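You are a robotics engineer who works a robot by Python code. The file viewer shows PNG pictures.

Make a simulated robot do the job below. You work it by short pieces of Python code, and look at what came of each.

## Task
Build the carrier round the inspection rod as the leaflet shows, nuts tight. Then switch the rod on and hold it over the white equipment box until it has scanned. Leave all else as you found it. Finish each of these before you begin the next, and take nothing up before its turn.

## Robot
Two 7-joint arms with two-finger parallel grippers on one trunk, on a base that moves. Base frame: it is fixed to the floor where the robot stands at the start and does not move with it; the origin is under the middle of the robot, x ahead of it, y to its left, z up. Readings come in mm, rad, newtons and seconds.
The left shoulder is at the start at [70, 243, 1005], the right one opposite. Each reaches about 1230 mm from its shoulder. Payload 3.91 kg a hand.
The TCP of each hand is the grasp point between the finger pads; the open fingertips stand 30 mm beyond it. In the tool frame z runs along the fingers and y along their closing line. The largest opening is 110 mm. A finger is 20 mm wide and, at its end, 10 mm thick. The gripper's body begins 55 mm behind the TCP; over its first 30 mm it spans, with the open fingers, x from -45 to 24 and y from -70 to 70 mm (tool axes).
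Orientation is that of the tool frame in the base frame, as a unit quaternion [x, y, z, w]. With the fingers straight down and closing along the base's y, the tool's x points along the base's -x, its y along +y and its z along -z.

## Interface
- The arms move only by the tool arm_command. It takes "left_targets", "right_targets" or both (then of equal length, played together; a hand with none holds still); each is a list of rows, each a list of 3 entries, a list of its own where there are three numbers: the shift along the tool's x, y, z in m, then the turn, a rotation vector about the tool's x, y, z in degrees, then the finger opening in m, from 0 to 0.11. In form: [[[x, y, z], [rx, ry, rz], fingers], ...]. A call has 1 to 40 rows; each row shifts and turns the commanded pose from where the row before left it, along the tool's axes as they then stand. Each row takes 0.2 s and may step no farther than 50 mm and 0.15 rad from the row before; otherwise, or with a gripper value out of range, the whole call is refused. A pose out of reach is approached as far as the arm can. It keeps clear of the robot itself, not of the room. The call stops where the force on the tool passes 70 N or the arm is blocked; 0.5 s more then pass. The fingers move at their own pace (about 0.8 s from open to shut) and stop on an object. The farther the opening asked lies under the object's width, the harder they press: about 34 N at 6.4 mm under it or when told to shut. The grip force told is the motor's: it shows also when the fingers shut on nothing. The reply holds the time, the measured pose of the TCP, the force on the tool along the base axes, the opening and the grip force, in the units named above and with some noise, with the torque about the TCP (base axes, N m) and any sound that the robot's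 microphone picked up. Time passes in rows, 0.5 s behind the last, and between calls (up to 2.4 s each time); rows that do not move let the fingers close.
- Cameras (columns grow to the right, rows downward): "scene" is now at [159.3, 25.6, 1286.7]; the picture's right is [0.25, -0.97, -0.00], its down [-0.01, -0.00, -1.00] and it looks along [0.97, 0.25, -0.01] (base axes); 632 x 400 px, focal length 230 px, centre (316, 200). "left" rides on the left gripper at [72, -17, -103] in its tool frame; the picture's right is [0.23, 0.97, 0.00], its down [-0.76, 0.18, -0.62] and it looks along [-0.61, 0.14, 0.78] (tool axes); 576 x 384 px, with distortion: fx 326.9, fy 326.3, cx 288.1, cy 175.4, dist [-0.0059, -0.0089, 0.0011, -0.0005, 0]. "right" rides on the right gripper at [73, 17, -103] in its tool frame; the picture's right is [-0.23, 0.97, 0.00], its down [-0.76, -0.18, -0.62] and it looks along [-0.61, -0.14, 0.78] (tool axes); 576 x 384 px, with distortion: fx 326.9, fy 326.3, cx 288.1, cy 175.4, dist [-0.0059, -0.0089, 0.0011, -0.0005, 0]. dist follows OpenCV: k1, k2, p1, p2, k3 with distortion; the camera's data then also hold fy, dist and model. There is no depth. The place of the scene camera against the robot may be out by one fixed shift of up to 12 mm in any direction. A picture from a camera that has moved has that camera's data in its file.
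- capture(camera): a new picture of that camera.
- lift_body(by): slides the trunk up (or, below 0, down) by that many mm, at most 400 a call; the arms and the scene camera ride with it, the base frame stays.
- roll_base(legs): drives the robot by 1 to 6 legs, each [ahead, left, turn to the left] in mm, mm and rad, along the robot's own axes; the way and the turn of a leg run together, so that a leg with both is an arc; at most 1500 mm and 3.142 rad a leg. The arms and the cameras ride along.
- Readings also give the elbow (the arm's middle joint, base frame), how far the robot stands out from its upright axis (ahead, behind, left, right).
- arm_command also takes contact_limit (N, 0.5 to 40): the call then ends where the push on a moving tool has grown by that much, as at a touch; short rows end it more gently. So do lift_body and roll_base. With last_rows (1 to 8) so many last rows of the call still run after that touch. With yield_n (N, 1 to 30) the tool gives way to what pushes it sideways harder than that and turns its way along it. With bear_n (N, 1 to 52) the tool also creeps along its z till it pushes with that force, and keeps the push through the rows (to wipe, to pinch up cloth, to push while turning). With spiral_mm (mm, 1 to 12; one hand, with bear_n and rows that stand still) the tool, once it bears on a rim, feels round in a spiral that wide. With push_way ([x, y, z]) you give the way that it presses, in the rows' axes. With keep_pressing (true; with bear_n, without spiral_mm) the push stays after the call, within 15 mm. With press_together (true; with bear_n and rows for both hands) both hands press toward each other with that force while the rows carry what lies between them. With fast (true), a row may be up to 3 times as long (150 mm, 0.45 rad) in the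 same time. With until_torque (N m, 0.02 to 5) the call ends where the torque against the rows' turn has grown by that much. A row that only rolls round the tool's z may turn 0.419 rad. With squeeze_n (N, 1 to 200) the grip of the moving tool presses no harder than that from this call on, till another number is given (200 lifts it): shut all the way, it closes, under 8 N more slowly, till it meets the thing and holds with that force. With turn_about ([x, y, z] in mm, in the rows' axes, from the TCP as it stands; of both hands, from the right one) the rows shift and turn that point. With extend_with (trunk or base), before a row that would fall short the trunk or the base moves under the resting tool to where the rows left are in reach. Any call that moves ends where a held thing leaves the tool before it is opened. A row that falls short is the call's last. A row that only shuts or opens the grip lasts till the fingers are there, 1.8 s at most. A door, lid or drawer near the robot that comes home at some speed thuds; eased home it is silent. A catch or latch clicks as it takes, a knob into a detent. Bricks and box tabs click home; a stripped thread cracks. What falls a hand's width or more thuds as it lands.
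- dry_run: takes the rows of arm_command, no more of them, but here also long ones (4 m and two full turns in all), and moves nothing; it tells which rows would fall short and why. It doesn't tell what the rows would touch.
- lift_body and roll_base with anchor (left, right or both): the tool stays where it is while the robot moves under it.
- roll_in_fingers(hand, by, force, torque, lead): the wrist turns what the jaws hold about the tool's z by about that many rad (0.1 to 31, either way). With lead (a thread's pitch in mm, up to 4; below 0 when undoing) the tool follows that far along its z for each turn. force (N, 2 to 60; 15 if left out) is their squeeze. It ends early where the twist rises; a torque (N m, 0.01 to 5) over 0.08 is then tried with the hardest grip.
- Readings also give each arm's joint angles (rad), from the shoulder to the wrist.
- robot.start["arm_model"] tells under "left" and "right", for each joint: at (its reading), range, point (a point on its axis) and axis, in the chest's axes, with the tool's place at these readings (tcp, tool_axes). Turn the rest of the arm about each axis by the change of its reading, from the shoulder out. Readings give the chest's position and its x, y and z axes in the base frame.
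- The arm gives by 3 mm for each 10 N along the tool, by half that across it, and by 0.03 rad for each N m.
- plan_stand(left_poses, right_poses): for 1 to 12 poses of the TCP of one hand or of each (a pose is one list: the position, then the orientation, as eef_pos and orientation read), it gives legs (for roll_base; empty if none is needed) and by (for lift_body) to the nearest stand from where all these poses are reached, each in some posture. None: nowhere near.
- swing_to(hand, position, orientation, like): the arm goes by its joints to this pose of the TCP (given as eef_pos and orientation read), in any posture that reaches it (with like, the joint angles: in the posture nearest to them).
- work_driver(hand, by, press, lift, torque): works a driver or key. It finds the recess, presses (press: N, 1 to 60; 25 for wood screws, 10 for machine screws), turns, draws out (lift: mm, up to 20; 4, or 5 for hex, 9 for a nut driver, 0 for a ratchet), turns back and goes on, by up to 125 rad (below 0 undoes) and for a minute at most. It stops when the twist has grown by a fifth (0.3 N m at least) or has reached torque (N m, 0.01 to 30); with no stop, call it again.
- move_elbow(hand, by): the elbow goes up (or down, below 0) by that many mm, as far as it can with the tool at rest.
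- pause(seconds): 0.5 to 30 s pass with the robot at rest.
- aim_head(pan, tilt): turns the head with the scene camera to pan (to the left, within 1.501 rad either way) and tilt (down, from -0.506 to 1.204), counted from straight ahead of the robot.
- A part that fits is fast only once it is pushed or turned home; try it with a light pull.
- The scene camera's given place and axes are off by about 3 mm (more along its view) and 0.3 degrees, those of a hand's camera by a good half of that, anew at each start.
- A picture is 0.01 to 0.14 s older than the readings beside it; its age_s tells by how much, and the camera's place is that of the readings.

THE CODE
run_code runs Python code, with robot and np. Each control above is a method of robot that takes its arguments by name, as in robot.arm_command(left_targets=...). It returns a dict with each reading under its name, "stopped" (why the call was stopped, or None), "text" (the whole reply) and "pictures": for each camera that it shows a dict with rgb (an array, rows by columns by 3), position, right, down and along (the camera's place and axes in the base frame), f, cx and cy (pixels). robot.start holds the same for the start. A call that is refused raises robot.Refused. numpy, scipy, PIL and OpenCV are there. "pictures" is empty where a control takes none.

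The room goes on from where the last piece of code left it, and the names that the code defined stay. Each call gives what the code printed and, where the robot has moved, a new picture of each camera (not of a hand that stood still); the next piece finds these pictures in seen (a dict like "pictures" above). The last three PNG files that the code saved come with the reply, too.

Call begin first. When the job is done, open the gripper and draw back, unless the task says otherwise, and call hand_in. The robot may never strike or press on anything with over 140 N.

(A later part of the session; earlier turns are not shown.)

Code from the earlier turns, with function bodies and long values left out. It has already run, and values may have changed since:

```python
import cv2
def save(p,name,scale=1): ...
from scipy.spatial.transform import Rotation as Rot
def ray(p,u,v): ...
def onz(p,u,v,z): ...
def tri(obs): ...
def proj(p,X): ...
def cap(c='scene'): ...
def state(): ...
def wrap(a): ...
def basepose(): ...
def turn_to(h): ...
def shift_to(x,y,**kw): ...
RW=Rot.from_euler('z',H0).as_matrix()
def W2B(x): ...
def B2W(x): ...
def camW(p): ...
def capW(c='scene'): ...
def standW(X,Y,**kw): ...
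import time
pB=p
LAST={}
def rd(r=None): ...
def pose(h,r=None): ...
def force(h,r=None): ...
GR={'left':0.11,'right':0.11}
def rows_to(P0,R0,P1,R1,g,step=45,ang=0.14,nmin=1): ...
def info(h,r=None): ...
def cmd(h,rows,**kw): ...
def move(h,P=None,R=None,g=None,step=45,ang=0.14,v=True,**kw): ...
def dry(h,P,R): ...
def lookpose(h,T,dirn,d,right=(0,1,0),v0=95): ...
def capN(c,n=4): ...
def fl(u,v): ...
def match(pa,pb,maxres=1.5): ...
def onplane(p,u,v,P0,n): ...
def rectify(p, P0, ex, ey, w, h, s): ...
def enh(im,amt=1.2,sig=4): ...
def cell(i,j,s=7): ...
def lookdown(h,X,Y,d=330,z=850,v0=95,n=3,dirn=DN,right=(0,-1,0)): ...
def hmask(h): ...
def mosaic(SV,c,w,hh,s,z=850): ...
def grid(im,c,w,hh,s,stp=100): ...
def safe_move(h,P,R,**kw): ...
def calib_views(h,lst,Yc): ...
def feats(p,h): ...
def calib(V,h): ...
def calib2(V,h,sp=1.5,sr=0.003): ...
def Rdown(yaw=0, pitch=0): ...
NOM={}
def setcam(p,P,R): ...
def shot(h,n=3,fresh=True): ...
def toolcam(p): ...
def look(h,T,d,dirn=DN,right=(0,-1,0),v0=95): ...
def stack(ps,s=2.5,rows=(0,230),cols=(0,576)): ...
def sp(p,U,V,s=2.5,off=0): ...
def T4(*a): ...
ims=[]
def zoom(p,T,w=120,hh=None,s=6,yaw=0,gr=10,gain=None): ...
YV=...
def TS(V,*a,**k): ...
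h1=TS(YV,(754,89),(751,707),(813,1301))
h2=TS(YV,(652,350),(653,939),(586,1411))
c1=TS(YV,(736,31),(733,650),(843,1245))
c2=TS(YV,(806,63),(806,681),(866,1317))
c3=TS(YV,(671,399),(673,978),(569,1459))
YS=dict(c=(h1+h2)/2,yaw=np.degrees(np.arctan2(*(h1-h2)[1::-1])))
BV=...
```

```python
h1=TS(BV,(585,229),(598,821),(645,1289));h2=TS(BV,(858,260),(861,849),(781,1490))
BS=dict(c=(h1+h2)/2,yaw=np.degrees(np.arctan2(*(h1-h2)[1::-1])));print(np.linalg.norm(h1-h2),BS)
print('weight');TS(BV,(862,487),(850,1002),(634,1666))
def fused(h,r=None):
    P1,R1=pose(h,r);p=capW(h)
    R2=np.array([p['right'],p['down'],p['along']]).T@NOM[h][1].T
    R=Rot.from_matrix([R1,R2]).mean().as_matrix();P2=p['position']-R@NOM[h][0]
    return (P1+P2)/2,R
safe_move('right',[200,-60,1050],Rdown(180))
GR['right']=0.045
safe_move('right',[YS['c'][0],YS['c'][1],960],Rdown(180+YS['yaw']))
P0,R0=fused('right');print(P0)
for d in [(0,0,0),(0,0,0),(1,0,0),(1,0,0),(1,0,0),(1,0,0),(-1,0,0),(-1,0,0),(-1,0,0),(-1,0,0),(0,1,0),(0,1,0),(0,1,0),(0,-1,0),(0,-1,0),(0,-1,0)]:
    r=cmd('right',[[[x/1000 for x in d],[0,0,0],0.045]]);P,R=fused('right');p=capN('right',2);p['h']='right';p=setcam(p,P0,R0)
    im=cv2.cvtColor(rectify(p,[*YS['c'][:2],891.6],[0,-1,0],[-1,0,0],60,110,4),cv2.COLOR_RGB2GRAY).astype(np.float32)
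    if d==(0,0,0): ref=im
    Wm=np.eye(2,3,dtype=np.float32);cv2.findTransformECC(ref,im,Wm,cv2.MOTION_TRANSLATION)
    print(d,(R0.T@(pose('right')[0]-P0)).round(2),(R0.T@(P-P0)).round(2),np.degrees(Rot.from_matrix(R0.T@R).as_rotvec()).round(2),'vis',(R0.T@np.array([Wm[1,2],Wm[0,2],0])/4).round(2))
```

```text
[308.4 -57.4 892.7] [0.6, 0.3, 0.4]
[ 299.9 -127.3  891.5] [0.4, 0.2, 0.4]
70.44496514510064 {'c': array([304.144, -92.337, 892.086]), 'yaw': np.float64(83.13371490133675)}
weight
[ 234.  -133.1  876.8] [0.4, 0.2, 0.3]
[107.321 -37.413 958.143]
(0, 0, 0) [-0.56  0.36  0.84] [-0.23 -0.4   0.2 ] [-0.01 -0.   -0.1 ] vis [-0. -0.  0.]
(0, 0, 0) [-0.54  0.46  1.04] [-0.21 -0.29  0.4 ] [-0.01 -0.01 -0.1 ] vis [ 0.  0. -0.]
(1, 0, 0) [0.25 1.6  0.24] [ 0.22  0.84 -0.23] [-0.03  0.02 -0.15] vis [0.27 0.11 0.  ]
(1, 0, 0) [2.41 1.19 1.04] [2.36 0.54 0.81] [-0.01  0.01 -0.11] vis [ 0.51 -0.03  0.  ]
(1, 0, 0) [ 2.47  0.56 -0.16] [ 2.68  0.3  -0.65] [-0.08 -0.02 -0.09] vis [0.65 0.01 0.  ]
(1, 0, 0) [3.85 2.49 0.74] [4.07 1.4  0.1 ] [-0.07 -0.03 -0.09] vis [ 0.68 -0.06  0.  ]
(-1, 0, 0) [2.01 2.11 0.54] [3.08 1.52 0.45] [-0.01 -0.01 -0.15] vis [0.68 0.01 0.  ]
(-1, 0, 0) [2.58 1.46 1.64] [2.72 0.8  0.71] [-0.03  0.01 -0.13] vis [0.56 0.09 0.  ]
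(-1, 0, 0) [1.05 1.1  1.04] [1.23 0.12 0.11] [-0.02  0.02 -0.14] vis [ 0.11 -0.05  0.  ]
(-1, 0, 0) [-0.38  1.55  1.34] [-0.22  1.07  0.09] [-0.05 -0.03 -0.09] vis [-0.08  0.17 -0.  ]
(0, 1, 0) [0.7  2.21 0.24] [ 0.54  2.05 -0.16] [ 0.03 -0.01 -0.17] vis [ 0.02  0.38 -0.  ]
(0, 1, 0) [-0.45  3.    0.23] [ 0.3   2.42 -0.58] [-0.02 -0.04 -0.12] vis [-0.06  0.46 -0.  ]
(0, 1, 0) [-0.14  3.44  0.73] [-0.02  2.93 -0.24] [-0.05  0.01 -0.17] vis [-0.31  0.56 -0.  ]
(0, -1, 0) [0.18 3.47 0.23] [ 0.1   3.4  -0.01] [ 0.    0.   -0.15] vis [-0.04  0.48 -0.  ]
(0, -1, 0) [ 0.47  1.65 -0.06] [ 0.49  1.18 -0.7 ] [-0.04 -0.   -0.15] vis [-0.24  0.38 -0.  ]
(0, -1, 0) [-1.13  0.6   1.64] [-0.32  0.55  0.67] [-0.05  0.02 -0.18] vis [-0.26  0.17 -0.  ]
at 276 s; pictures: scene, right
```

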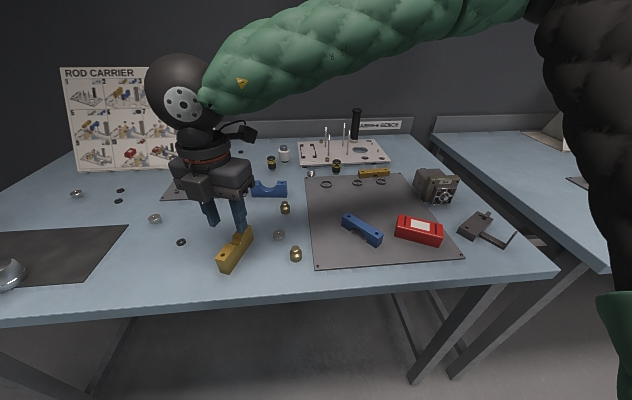

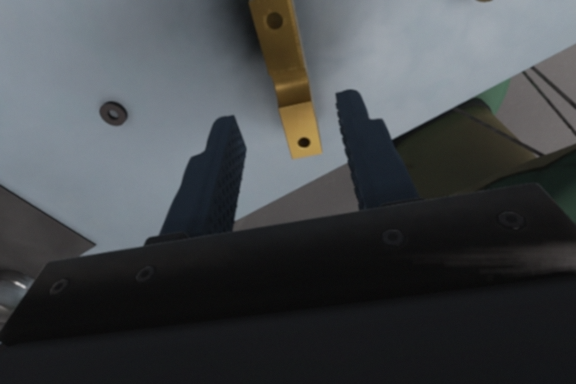

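```python
def est(h,n=4,v=False):
    Ps=[];Rs=[]
    for i in range(n):
        cmd(h,[[[0,0,-0.0015],[0,0,0],GR[h]],[[0,0,0.0015],[0,0,0],GR[h]]]);P,R=fused(h);Ps.append(P);Rs.append(R)
    if v: print(np.array(Ps).round(2))
    return np.mean(Ps,0),Rot.from_matrix(Rs).mean().as_matrix()
t=time.time();print(est('right',6,True)[0],time.time()-t)
EST={}
def rel(h,P0,R0,P1,R1,step=45,ang=0.14,**kw):
    return cmd(h,rows_to(np.array(P0,float),R0,np.array(P1,float),R1,GR[h],step,ang),**kw)
def fine(h,P,R,n=4,tol=0.35,it=4,v=True):
    P=np.array(P,float)
    for i in range(it):
        P0,R0=est(h,n);e=P-P0;a=np.degrees(Rot.from_matrix(R0.T@R).magnitude())
        rel(h,P0,R0,P,R)
        if np.linalg.norm(e)<1.5 and a<0.3: break
    if v: print('fine',i,e.round(2),round(a,2))
    EST[h]=(P,R)
Pg=np.array([*YS['c'][:2],935.]);Rg=Rdown(180+YS['yaw'])
fine('right',Pg,Rg);print(est('right',6)[0]-Pg)
p=setcam(shot('right'),Pg,Rg)
save(zoom(p,YS['c'],100,120,6,YS['yaw'],gr=5),'a.png')
```

```text
[[107.32 -37.31 958.4 ]
 [107.39 -38.45 958.87]
 [107.   -37.85 958.93]
 [107.03 -38.27 959.8 ]
 [107.19 -38.11 959.72]
 [107.96 -38.14 958.74]]
[107.315 -38.023 959.076] 12.492994785308838
fine 1 [ 0.2  -0.68  0.17] 0.06
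[-0.712  0.059 -0.164]
at 292 s; pictures: scene, right, a.png
```

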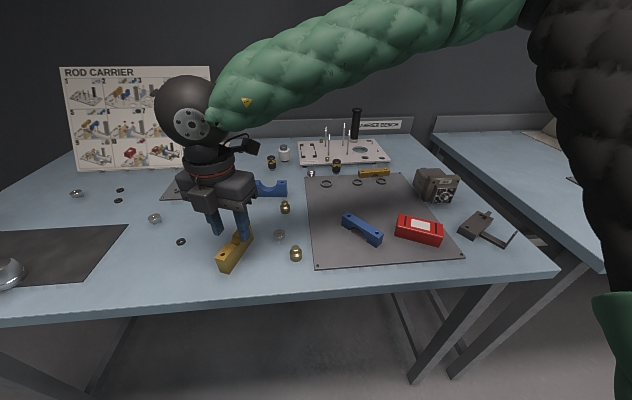

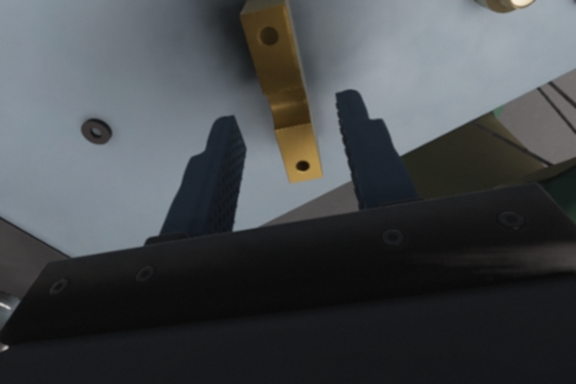

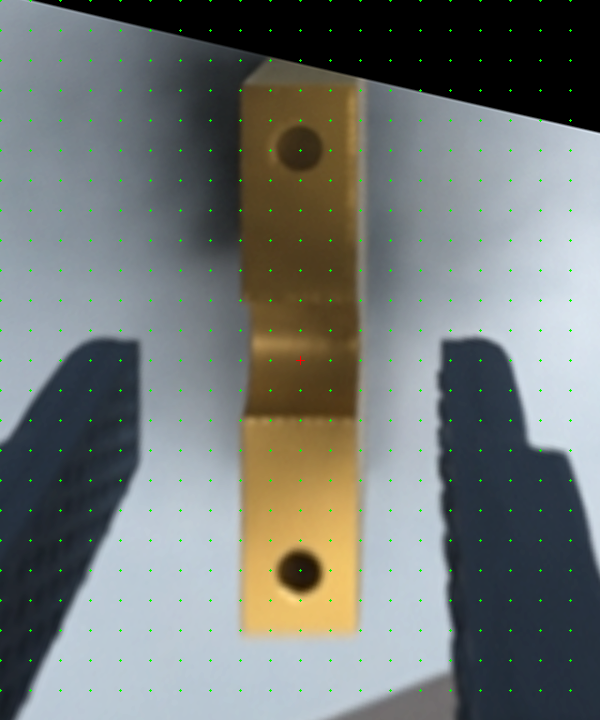

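```python
def go(h,P=None,R=None,v=True,**kw):
    # dead-reckoned move from the last estimate
    P0,R0=EST[h];P=P0 if P is None else np.array(P,float);R=R0 if R is None else R
    r=rel(h,P0,R0,P,R,**kw)
    EST[h]=(P,R) if not r['stopped'] else fused(h)
    if v: info(h)
    return r
def dz(h,d,**kw): return go(h,EST[h][0]+[0,0,d],**kw)
def grip(h,g,v=True,**kw):
    GR[h]=g;r=cmd(h,[[[0,0,0],[0,0,0],g]],**kw)
    if v: info(h)
    return r
dz('right',-43,step=15)
grip('right',0.0)
dz('right',60,step=15)
def inhand(h,z,w=100,hh=120,s=6,gr=5,c=(0,0),p=None):
    # tool-frame view of plane z; up = +x tool, right = +y tool
    p=toolcam(p or shot(h));im=rectify(p,[c[0],c[1],z],[0,1,0],[-1,0,0],w,hh,s).astype(float)
    im=np.clip(im*230/np.percentile(im,99),0,255).astype(np.uint8)
    for a in np.arange(-(w//2//gr)*gr,w/2,gr):
        for b in np.arange(-(hh//2//gr)*gr,hh/2,gr):
            u,v=int(round((a+w/2)*s-.5)),int(round((b+hh/2)*s-.5))
            cv2.drawMarker(im,(u,v),(255,0,0) if a==0 and b==0 else (0,255,0),cv2.MARKER_CROSS,9 if a==0 and b==0 else 3,1)
    return im
save(inhand('right',0.4,s=8),'a.png')
```

```text
right P [106.6 -40.4 890.3] z [-0.001 -0.003 -1.   ] y [-0.381 -0.924  0.003] F [-0.2 -0.4  0.1] gap 44.7 gf 0.0 stop None
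right P [106.3 -40.4 890.2] z [-0.003 -0.004 -1.   ] y [-0.379 -0.925  0.004] F [-0.2  0.3  0.8] gap 19.7 gf 33.7 stop None
right P [106.7 -41.5 951.6] z [-0.001 -0.003 -1.   ] y [-0.379 -0.925  0.003] F [ 0.4 -0.6 -2.1] gap 19.8 gf 34.1 stop None
at 296 s; pictures: scene, right, a.png
```

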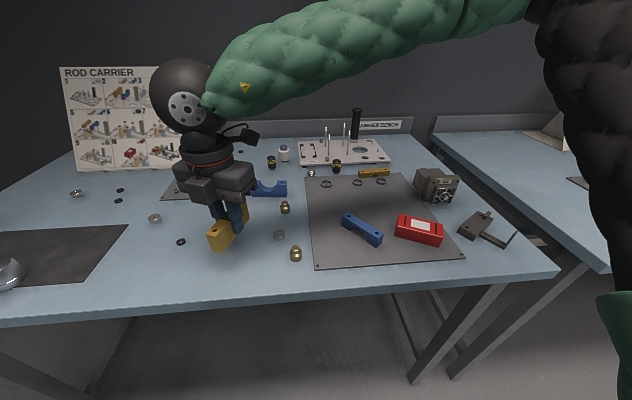

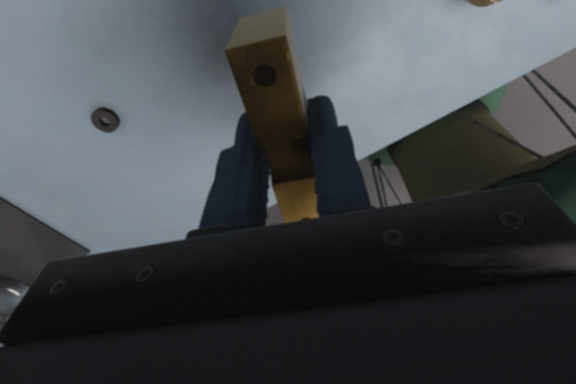

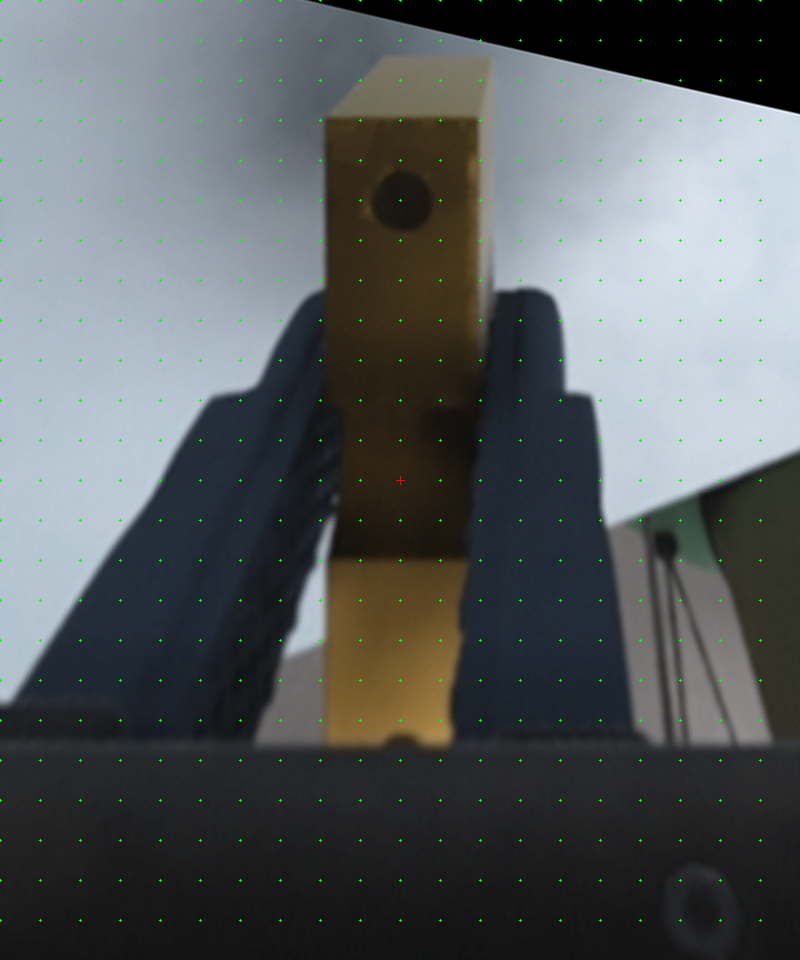

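```python
PL=dict(c=np.array([534.3,-330.,864.]),yaw=0.3)
def pl(x,y,z=0):
    a=np.radians(PL['yaw']);return PL['c']+np.array([x*np.cos(a)-y*np.sin(a),x*np.sin(a)+y*np.cos(a),z])
def circ(c,r,n=40): return [np.array(c)+[r*np.cos(t),r*np.sin(t),0] for t in np.linspace(0,2*np.pi,n)]
def platemodel():
    L=[[pl(-91,149.5),pl(91,149.5),pl(91,-149.5),pl(-91,-149.5),pl(-91,149.5)]]
    for sx in(-1,1):
        for y,zt in((49.8,73),(-14.9,85)):
            L+=[circ(pl(sx*35.3,y),3),[pl(sx*35.3,y),pl(sx*35.3,y,zt)]]
        L+=[circ(pl(sx*73,59.9,10),6),circ(pl(sx*72.5,-123.8),10),[pl(sx*32.6,-125.1),pl(sx*32.6,-125.1,12)]]
    L+=[circ(pl(0,-69.3),27.5),circ(pl(-63,-69.2),12.5)]
    return L
def overlay(p,L,s=3,rows=(0,240),cols=(0,576),col=(255,0,0),gain=None):
    im=cv2.resize(p['rgb'],None,fx=s,fy=s,interpolation=cv2.INTER_CUBIC).astype(float)
    im=np.clip(im*(gain or 235/np.percentile(im,99)),0,255).astype(np.uint8)
    for l in L:
        if min((np.array(x)-p['position'])@p['along']/np.linalg.norm(np.array(x)-p['position']) for x in l)<0.55: continue
        pts=np.array([(proj(p,x)+.5)*s-.5 for x in l])
        cv2.polylines(im,[np.round(pts*16).astype(np.int32)],False,col,1,cv2.LINE_AA,4)
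    return im[int(rows[0]*s):int(rows[1]*s),int(cols[0]*s):int(cols[1]*s)]
dz('right',100)
Rp=Rdown(180+PL['yaw']);Pp=pl(0.3,49.8+0.2,0);Pp[2]=1060
print(dry('right',Pp,Rp));go('right',Pp,Rp)
Pp[2]=990;go('right',Pp);fine('right',Pp,Rp)
p=setcam(shot('right'),Pp,Rp);save(overlay(p,platemodel()),'a.png');print(LAST['r']['right_joint angles'],B2W(LAST['r']['right_elbow']))
```

```text
right P [ 107.2  -40.5 1051.6] z [-0.003 -0.004 -1.   ] y [-0.379 -0.925  0.004] F [-0.2 -0.6 -2.1] gap 19.8 gf 34.2 stop None
every row is in reach
right P [ 534.9 -280.5 1054.5] z [-0.001  0.004 -1.   ] y [ 0.003 -1.    -0.004] F [ 1.   0.1 -1.5] gap 19.8 gf 34.2 stop None
right P [ 535.1 -281.9  986.3] z [-0.001  0.004 -1.   ] y [ 0.003 -1.    -0.004] F [-0.3 -0.6 -2.1] gap 19.8 gf 34.8 stop None
fine 0 [0.7  0.41 1.15] 0.29
[1.923, 0.504, -1.791, 1.367, -1.267, 1.59, 0.824] [ 162.398 -624.818 1164.8  ]
at 306 s; pictures: scene, right, a.png
```

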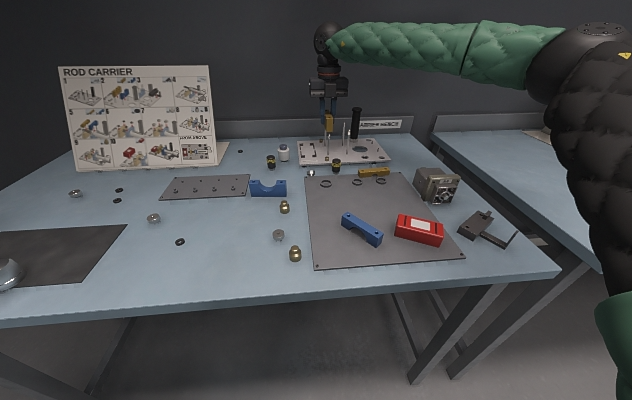

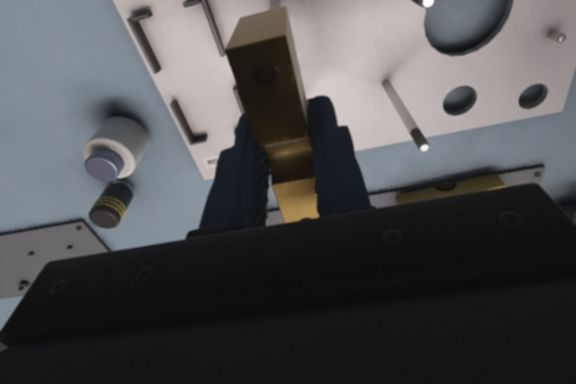

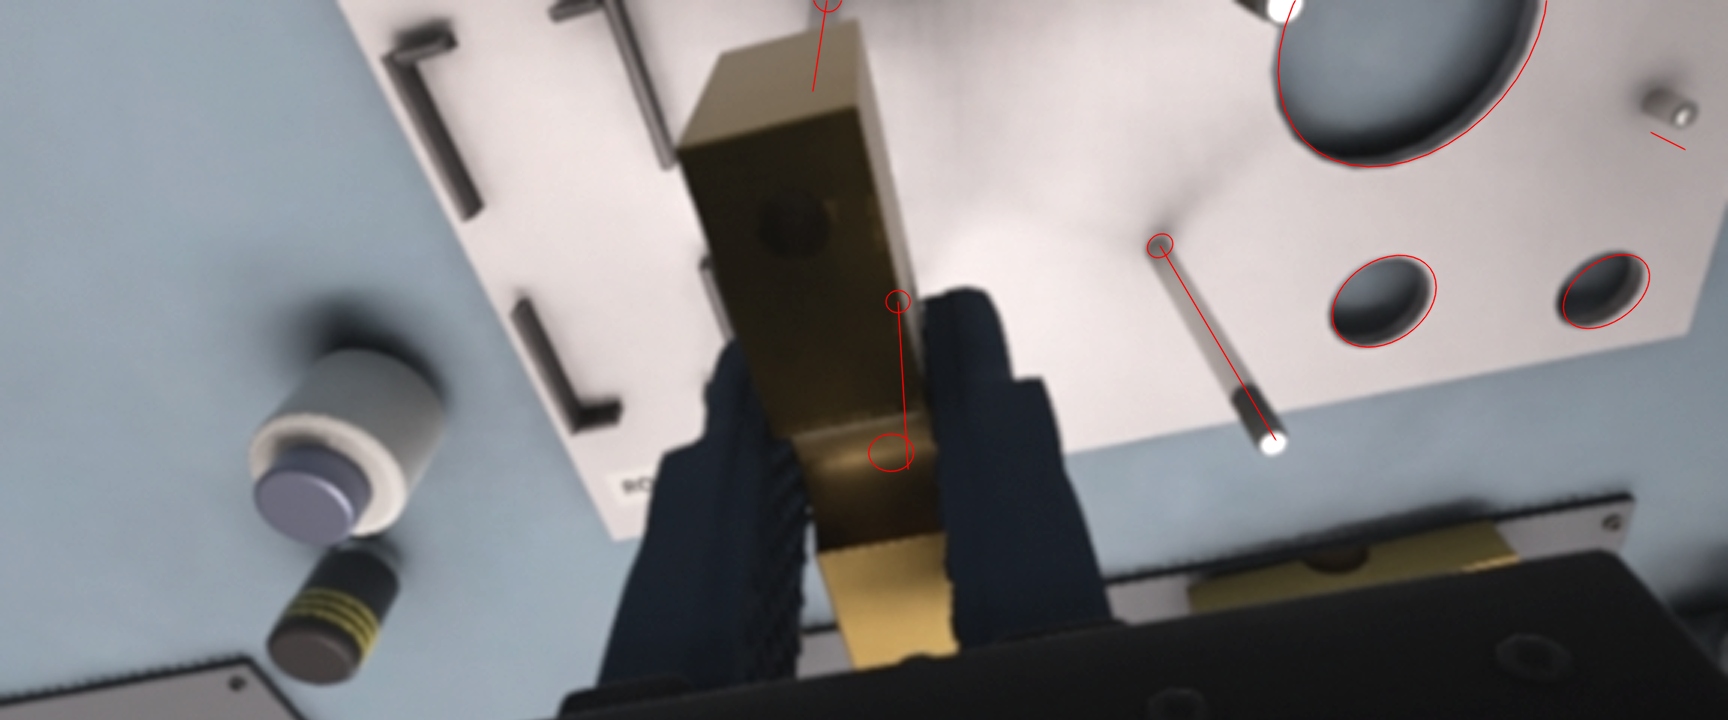

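```python
r=dz('right',-25,step=4,contact_limit=6)
if not r['stopped']:
    r=dz('right',-63,step=5,contact_limit=6)
print(r['text'][:900])
```

```text
right P [ 533.7 -280.2  964.4] z [-0.005 -0.007 -1.   ] y [ 0.003 -1.     0.007] F [-0.4 -0.3 -1. ] gap 19.8 gf 34.0 stop None
right P [ 534.5 -280.5  904.7] z [-0.002 -0.007 -1.   ] y [ 0.004 -1.     0.007] F [ 0.3 -0.1 -0.6] gap 19.8 gf 33.8 stop stopped in row 13 (right hand): the force on the tool changed by as much as was asked; the commanded pose now lies on the row's line, as far along as the tool got
time: 311.2
left_eef_pos: [1908.4, -2809.1, 1192.4]
left_orientation: [0.753, -0.656, 0.04, 0.026]
left_ft_force: [0.1, 0.1, -0.2]
left_wrist_torque: [0.01, -0.02, -0.02]
left_finger_gap: 110.1
left_grasp_force: 0.1
left_joint angles: [2.965, 1.398, -2.347, 1.785, -1.288, 2.028, 0.354]
left_elbow: [1964.9, -2367.5, 1117.8]
right_eef_pos: [1198.9, -3282.6, 904.7]
right_orientation: [0.761, -0.648, -0.003, 0.002]
right_ft_force: [-0.1, -0.3, -0.6]
right_wrist_torque: [-0.01, -0.04, 0.01]
right_finger_gap: 19.8
right_grasp_force: 33.8
right_joint angles: [1.845, 0.522, -1.822, 1.412, -1.325, 1.497, 0.846]
right_elbow: [793.1, -2975.2, 1129.3]
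right joints allow a turn about the tool's z of: [2.443, -3.84]
trunk travel left (down, up): [-451.0, 489.0]
robot x, y, heading: [1187.4, -2369.8, -1.418]
stands out: [1007.0, 270.0, 856.0, 571.0]
chest position: [1190.0, -2376.7, 1004.6]
chest axes:
at 311 s; pictures: scene, right
```

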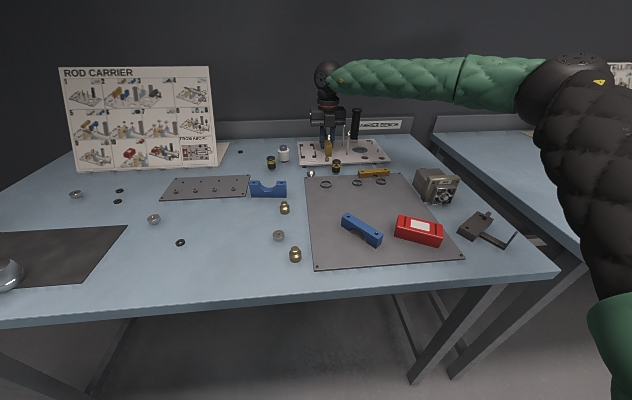

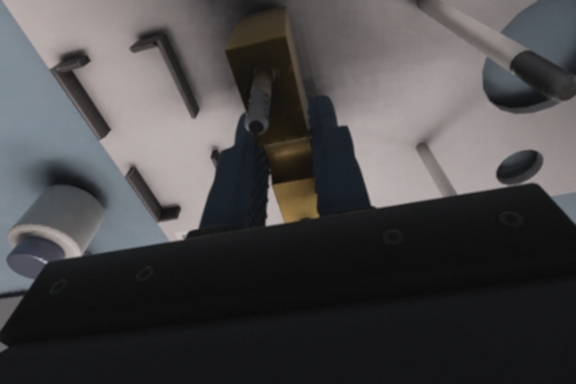

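```python
KNOWN=('time','left_','right_','trunk','robot x','stands out','chest','head pan','right joints','left joints')
def extra(r):
    t=[l for l in r['text'].split('\n') if not l.startswith(KNOWN)]
    if t: print('   >>',' | '.join(t))
_cmd=cmd
def cmd(h,rows,**kw):
    for i in range(0,len(rows),40):
        r=robot.arm_command(**{h+'_targets':rows[i:i+40]},**kw); rd(r); extra(r)
        if r['stopped']: break
    return r
def info(h,r=None):
    r=r or LAST['r'];P,R=pose(h,r)
    print(h,'P',P.round(1),'z',R[:,2].round(3),'yaw',round(np.degrees(np.arctan2(-R[0,1],R[1,1])),1),'F',force(h,r).round(1),'T',(RW.T@np.array(r[h+'_wrist_torque'])).round(2),'gap',r[h+'_finger_gap'],'gf',r[h+'_grasp_force'],'STOP' if r['stopped'] else '')
def still(h,n): return [[[0,0,0],[0,0,0],GR[h]]]*n
def press(h,N,n=8,**kw):
    r=cmd(h,still(h,n),bear_n=N,**kw);info(h);EST[h]=fused(h);return r
press('right',12)
grip('right',0.034)
dz('right',100,step=20)
```

```text
right P [ 534.4 -280.6  904.7] z [-0.002 -0.004 -1.   ] yaw -179.8 F [ 0.5 -1.4  8.9] T [ 0.05  0.12 -0.03] gap 19.8 gf 33.9 
right P [ 534.5 -280.5  904.3] z [-0.003 -0.008 -1.   ] yaw -179.9 F [-0.2  0.3 -0.9] T [-0.02  0.01  0.03] gap 33.9 gf 0.0 
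right P [ 535.6 -282.3 1001.8] z [-0.003 -0.008 -1.   ] yaw -179.9 F [ 0.1 -0.2  0.3] T [-0.03  0.02  0.  ] gap 33.9 gf 0.1
at 316 s; pictures: scene, right
```

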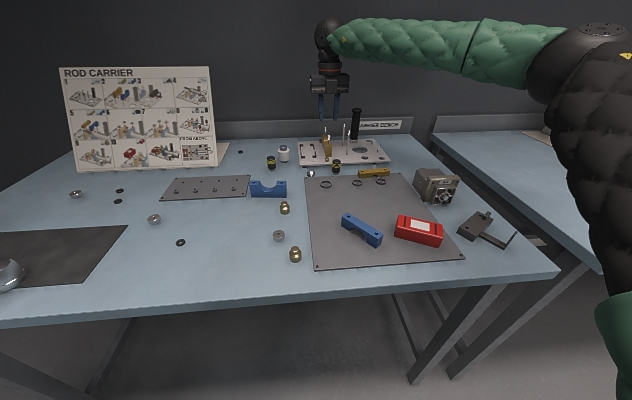

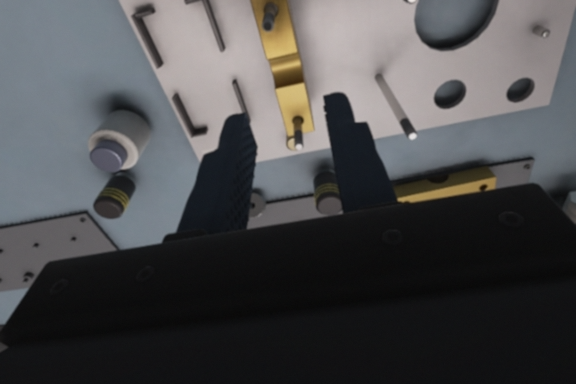

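```python
ps=camW(seen['scene']);print(onplane(ps,356,108,np.array([606,0,0]),np.array([1,0,0.])), onplane(pB,1025/2.5,325/2.5,np.array([606,0,0]),np.array([1,0,0.])))
def travel(h,P,R,zs=1060,g=None):
    P=np.array(P,float);P0,R0=fused(h);EST[h]=(P0,R0)
    if P0[2]<zs-5: go(h,[P0[0],P0[1],zs],v=False)
    if g is not None: GR[h]=g
    Pt=np.array([P[0],P[1],max(zs,P[2])]);t=dry(h,Pt,R)
    if 'every row is in reach' not in t: raise Exception(t)
    r=go(h,Pt,R,v=False)
    if r['stopped']: raise Exception(r['stopped'])
    EST[h]=fused(h)
    r=go(h,P,R,v=False,step=30)
    if r['stopped']: raise Exception(r['stopped'])
Pg=np.array([*BS['c'][:2],935.]);Rg=Rdown(180+BS['yaw'])
travel('right',Pg,Rg,g=0.045);fine('right',Pg,Rg)
p=setcam(shot('right'),Pg,Rg)
save(zoom(p,BS['c'],100,120,6,BS['yaw'],gr=5),'a.png')
```

```text
[ 606.    -383.531  985.186] [ 606.    -385.533  979.934]
fine 1 [-0.19 -0.26 -0.91] 0.13
at 328 s; pictures: scene, right, a.png
```

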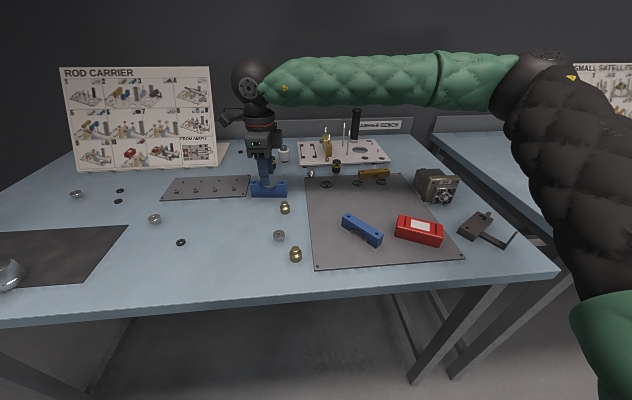

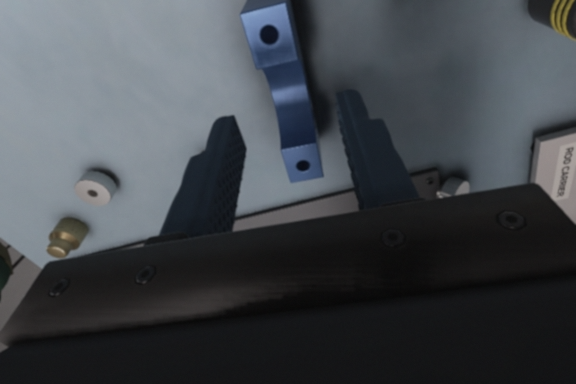

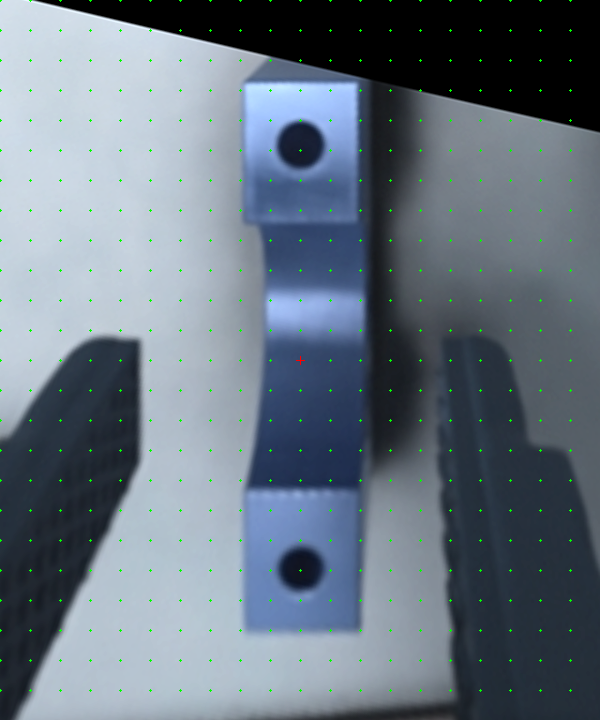

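```python
go('right',Pg+[0,0.3,-48],step=15)
grip('right',0.0);zg=fused('right')[0][2];print(zg)
dz('right',60,step=15)
save(inhand('right',zg-891.8,s=8),'a.png')
```

```text
right P [302.7 -93.  886.6] z [-0.008 -0.001 -1.   ] yaw -96.8 F [-0.5  0.2  0.6] T [ 0.01 -0.03  0.02] gap 45.2 gf 0.0 
right P [302.5 -92.9 886.3] z [-0.01  -0.003 -1.   ] yaw -96.8 F [-0.6 -1.1  1.7] T [ 0.06 -0.06 -0.03] gap 19.6 gf 34.2 
886.5743559886985
right P [304.2 -92.  945.9] z [-0.011 -0.005 -1.   ] yaw -96.8 F [-0.4  0.3 -1.5] T [-0.   -0.01 -0.02] gap 19.6 gf 34.4
at 332 s; pictures: scene, right, a.png
```

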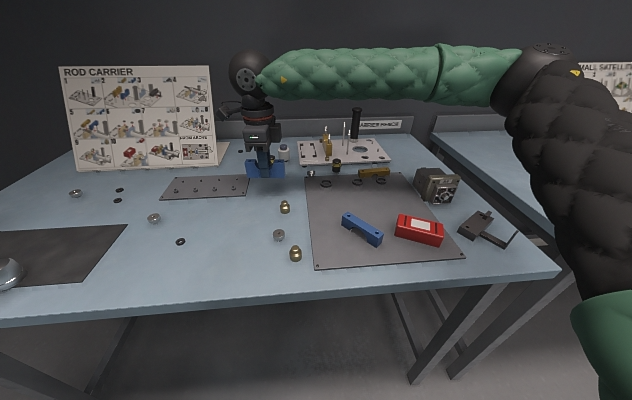

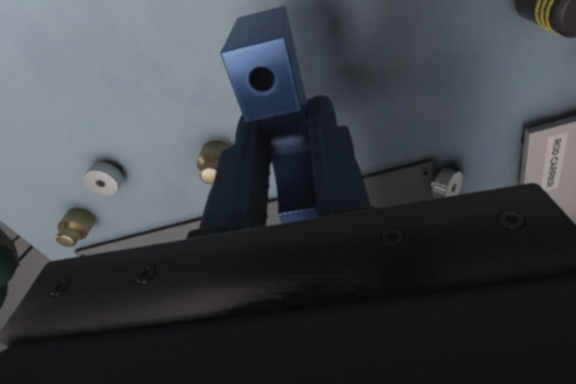

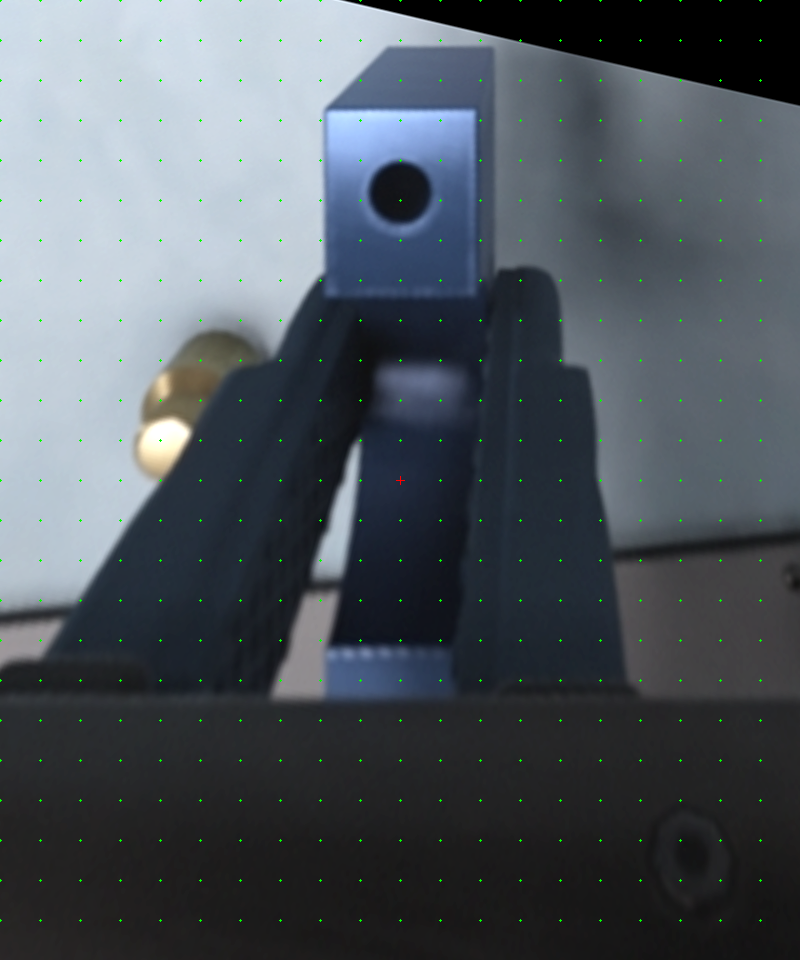

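```python
def platemodel():
    c=[pl(-91,149.5),pl(91,149.5),pl(91,-149.5),pl(-91,-149.5),pl(-91,149.5)]
    L=[[a+(b-a)*t,a+(b-a)*(t+0.1)] for a,b in zip(c[:-1],c[1:]) for t in np.arange(0,1,0.2)]
    for sx in(-1,1):
        for y,zt in((49.8,73),(-14.9,85)):
            L+=[circ(pl(sx*35.3,y),3),[pl(sx*35.3,y),pl(sx*35.3,y,zt)]]
        L+=[circ(pl(sx*73,59.9,10),6),circ(pl(sx*72.5,-123.8),10)]
    L+=[[pl(x,-125.1),pl(x,-125.1,12)] for x in(39.2,-26)]
    L+=[circ(pl(0,-69.3),27.5),circ(pl(-63,-69.2),12.5)]
    return L
Rp=Rdown(180+PL['yaw']);Pp=pl(-0.8,-14.9,0);Pp[2]=994
travel('right',Pp,Rp);fine('right',Pp,Rp)
p=setcam(shot('right'),Pp,Rp);save(overlay(p,platemodel()),'a.png')
```

```text
fine 1 [ 0.04 -0.62 -0.54] 0.15
at 344 s; pictures: scene, right, a.png
```

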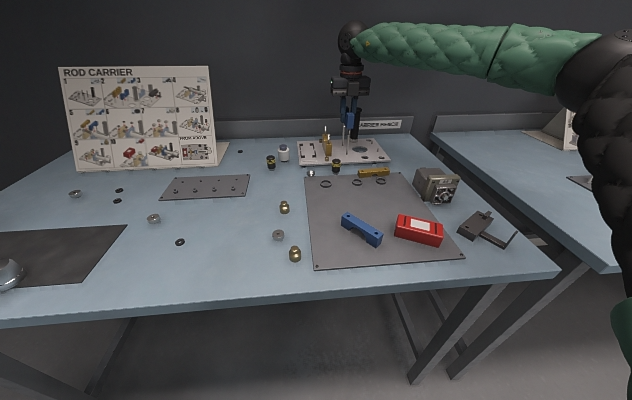

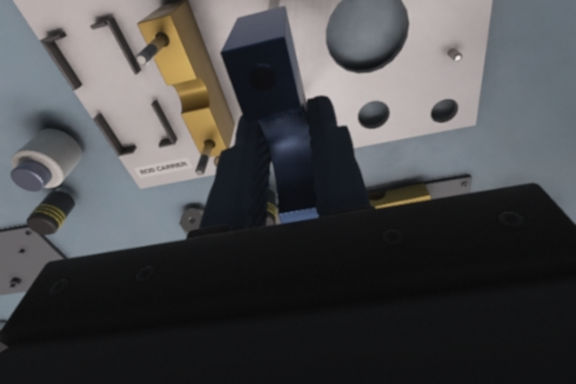

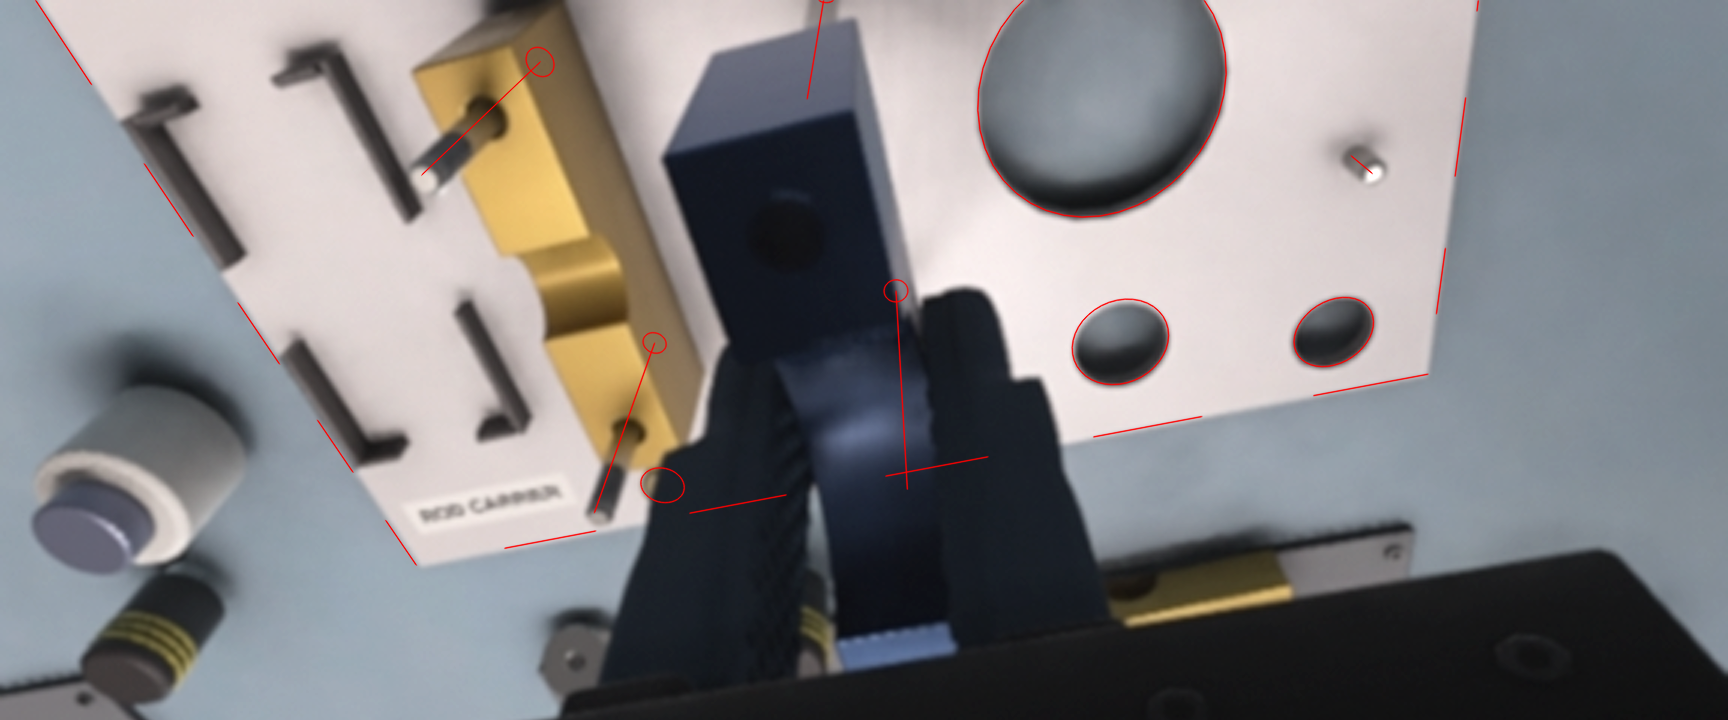

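```python
r=dz('right',-25,step=4,contact_limit=6)
if not r['stopped']:
    r=dz('right',-73,step=5,contact_limit=6)
if EST['right'][0][2]<902:
    press('right',12);grip('right',0.034);dz('right',110,step=20)
```

```text
right P [ 533.8 -344.9  967.4] z [-0.003  0.    -1.   ] yaw -179.6 F [ 1.2 -0.4 -1.7] T [-0.04  0.02  0.02] gap 19.6 gf 34.1 
   >> stopped in row 15 (right hand): the force on the tool changed by as much as was asked; the commanded pose now lies on the row's line, as far along as the tool got
right P [ 534.  -344.9  899.6] z [-0.003  0.    -1.   ] yaw -179.7 F [-0.5  0.1 -2. ] T [-0.02  0.01 -0.02] gap 19.6 gf 34.5 STOP
right P [ 533.9 -344.9  899.6] z [-0.003  0.    -1.   ] yaw -179.6 F [-1.3 -1.2 10.8] T [-0.02  0.15  0.08] gap 19.6 gf 34.4 
right P [ 534.1 -344.9  899.3] z [-0.004 -0.001 -1.   ] yaw -179.7 F [-0.2 -0.4 -0.6] T [-0.03  0.01  0.  ] gap 34.6 gf 0.0 
right P [ 533.7 -344.  1005.4] z [-0.004 -0.001 -1.   ] yaw -179.7 F [ 0.  -0.4  0.8] T [-0.01 -0.01  0.  ] gap 34.6 gf 0.0
at 354 s; pictures: scene, right
```

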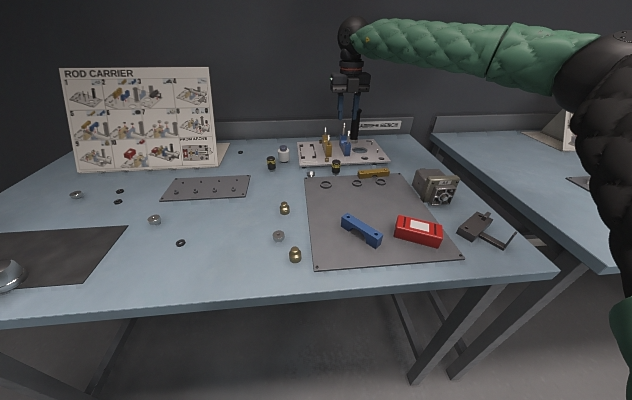

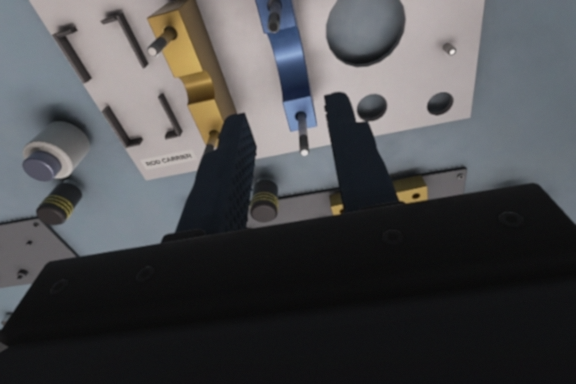

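```python
travel('right',[150,-500,1080],Rdown(180),g=0.11)
KV=[look('right',[115,-555,870],260),look('right',[115,-555,870],260,[-0.45,0,-0.9]),look('right',[115,-555,870],260,[0.1,-0.45,-0.9],right=[-0.7,-0.7,0])]
save(stack(KV),'a.png')
```

```text
SKIP right hand would fall short: row 6, 7, 8, 9 (row 6: joint 4 at its end (1 is at the shoulder); short by 11.0 mm and 0.122 rad; the last pose is in reach with the trunk moved by -150.0 mm; with extend_
at 363 s; pictures: scene, right, a.png
```

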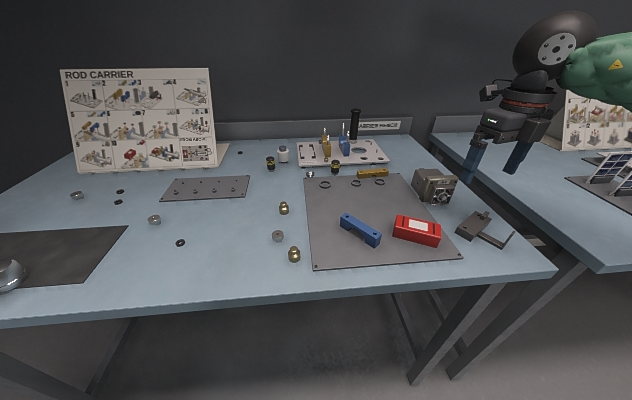

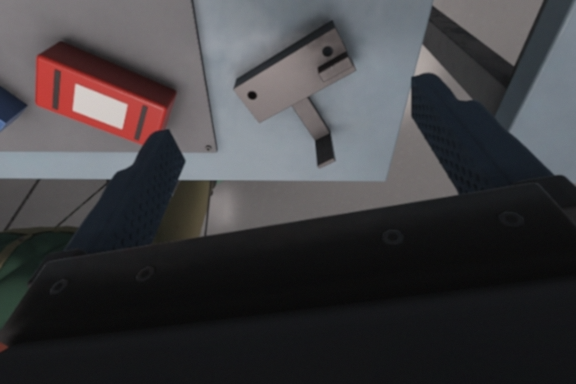

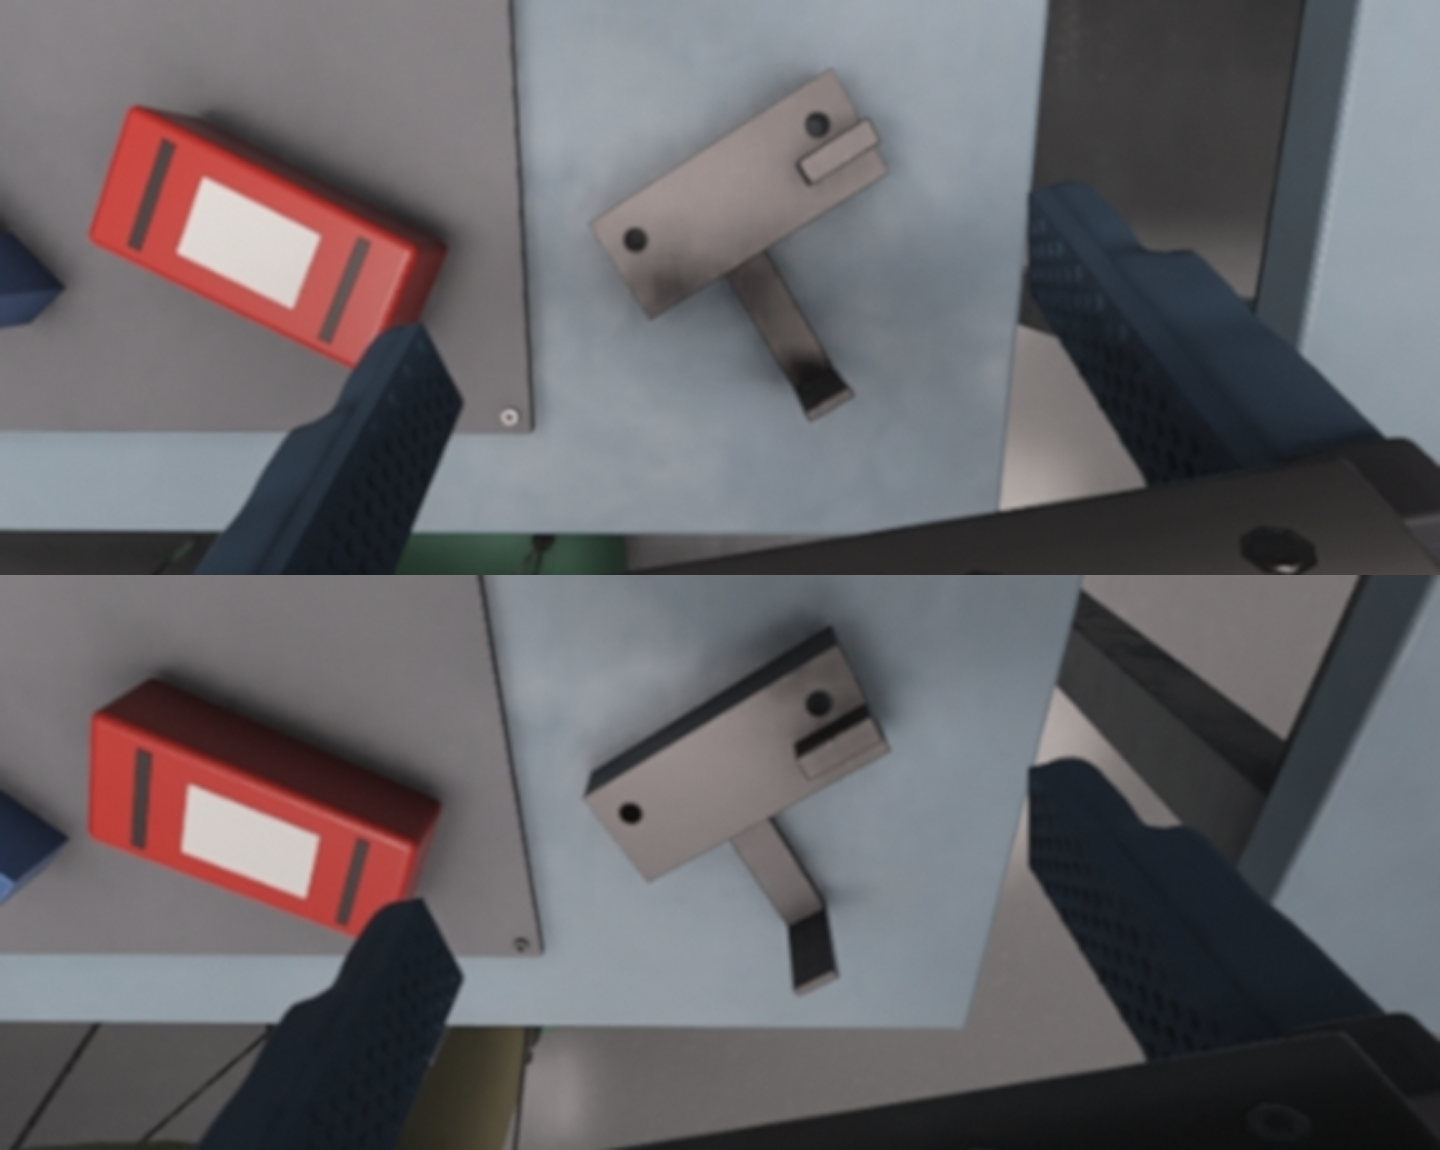

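```python
k1=TS(KV,(635,239),(630,813));k2=TS(KV,(817,124),(819,703));print(np.linalg.norm(k1-k2))
cs=[TS(KV,(588,224),(583,797)),TS(KV,(832,68),(836,645)),TS(KV,(888,172),(890,748)),TS(KV,(651,320),(649,883))]
print('lug');l1=TS(KV,(799,163),(798,757));l2=TS(KV,(868,120),(869,717));l3=TS(KV,(879,142),(879,739))
print('stop');s1=TS(KV,(811,422),(797,995));s2=TS(KV,(855,396),(839,976))
print('arm');a1=TS(KV,(727,274),(730,841));a2=TS(KV,(766,250),(772,818))
print('battery');TS(KV,(203,177),(187,784));TS(KV,(321,235),(319,836));TS(KV,(295,309),(307,899));TS(KV,(177,250),(181,851))
ex=(k2-k1);ex[2]=0;ex/=np.linalg.norm(ex);ey=np.array([-ex[1],ex[0],0]);kc=(k1+k2)/2
for q in cs+[l1,l2,l3,s1,s2,a1,a2]: print(round((q-kc)@ex,1),round((q-kc)@ey,1),round(q[2]-850,1))
print(kc,np.degrees(np.arctan2(ex[1],ex[0])))
```

```text
[ 117.  -527.1  873.7] [0.2, 0.2]
[ 150.2 -581.9  873.5] [0.2, 0.2]
64.1100410780669
[ 121.5 -512.9  872.1] [0.1, 0.1]
[ 165.6 -585.5  873.8] [0.5, 0.5]
[ 136.7 -603.8  871.8] [0.4, 0.4]
[  92.2 -531.4  873.3] [0.2, 0.2]
lug
[ 138.5 -576.1  882.7] [0.1, 0.1]
[ 150.1 -594.8  883.8] [0.6, 0.6]
[ 144.1 -598.2  884. ] [0.6, 0.6]
stop
[  64.7 -579.5  896.8] [0.5, 0.5]
[  72.5 -592.3  896.8] [0.4, 0.4]
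arm
[ 106.2 -556.4  871.2] [0.9, 0.9]
[ 113.6 -568.9  869.9] [1.3, 1.3]
battery
[ 134.7 -408.1  891.5] [0.1, 0.1]
[ 118.6 -439.4  891.3] [0.0, 0.0]
[  97.7 -429.4  891.8] [0.2, 0.2]
[ 114.7 -398.4  892.8] [0.0, 0.0]
-41.9 11.2 22.1
43.1 11.3 23.8
43.8 -22.9 21.8
-41.2 -23.5 23.3
21.0 -7.0 32.7
43.0 -6.8 33.8
42.8 -13.6 34.0
-14.3 -71.9 46.8
0.7 -71.8 46.8
-12.6 -24.4 21.2
2.0 -24.6 19.9
[ 133.598 -554.487  873.607] -58.80655687002532
at 363 s; pictures: none, as the robot has not moved
```

```python
ky=np.degrees(np.arctan2(ex[1],ex[0]))
Pg=kc+14.5*ex-6*ey;Pg[2]=935;Rg=Rdown(180+ky)
travel('right',Pg,Rg,zs=1000,g=0.056);fine('right',Pg,Rg)
p=setcam(shot('right'),Pg,Rg)
save(zoom(p,kc,140,120,6,ky,gr=5),'a.png');print(LAST['r']['right_joint angles'])
```

```text
fine 0 [-0.33  1.04  0.92] 0.16
[2.039, 1.456, -1.784, 2.33, -1.36, 1.714, 1.908]
at 371 s; pictures: scene, right, a.png
```

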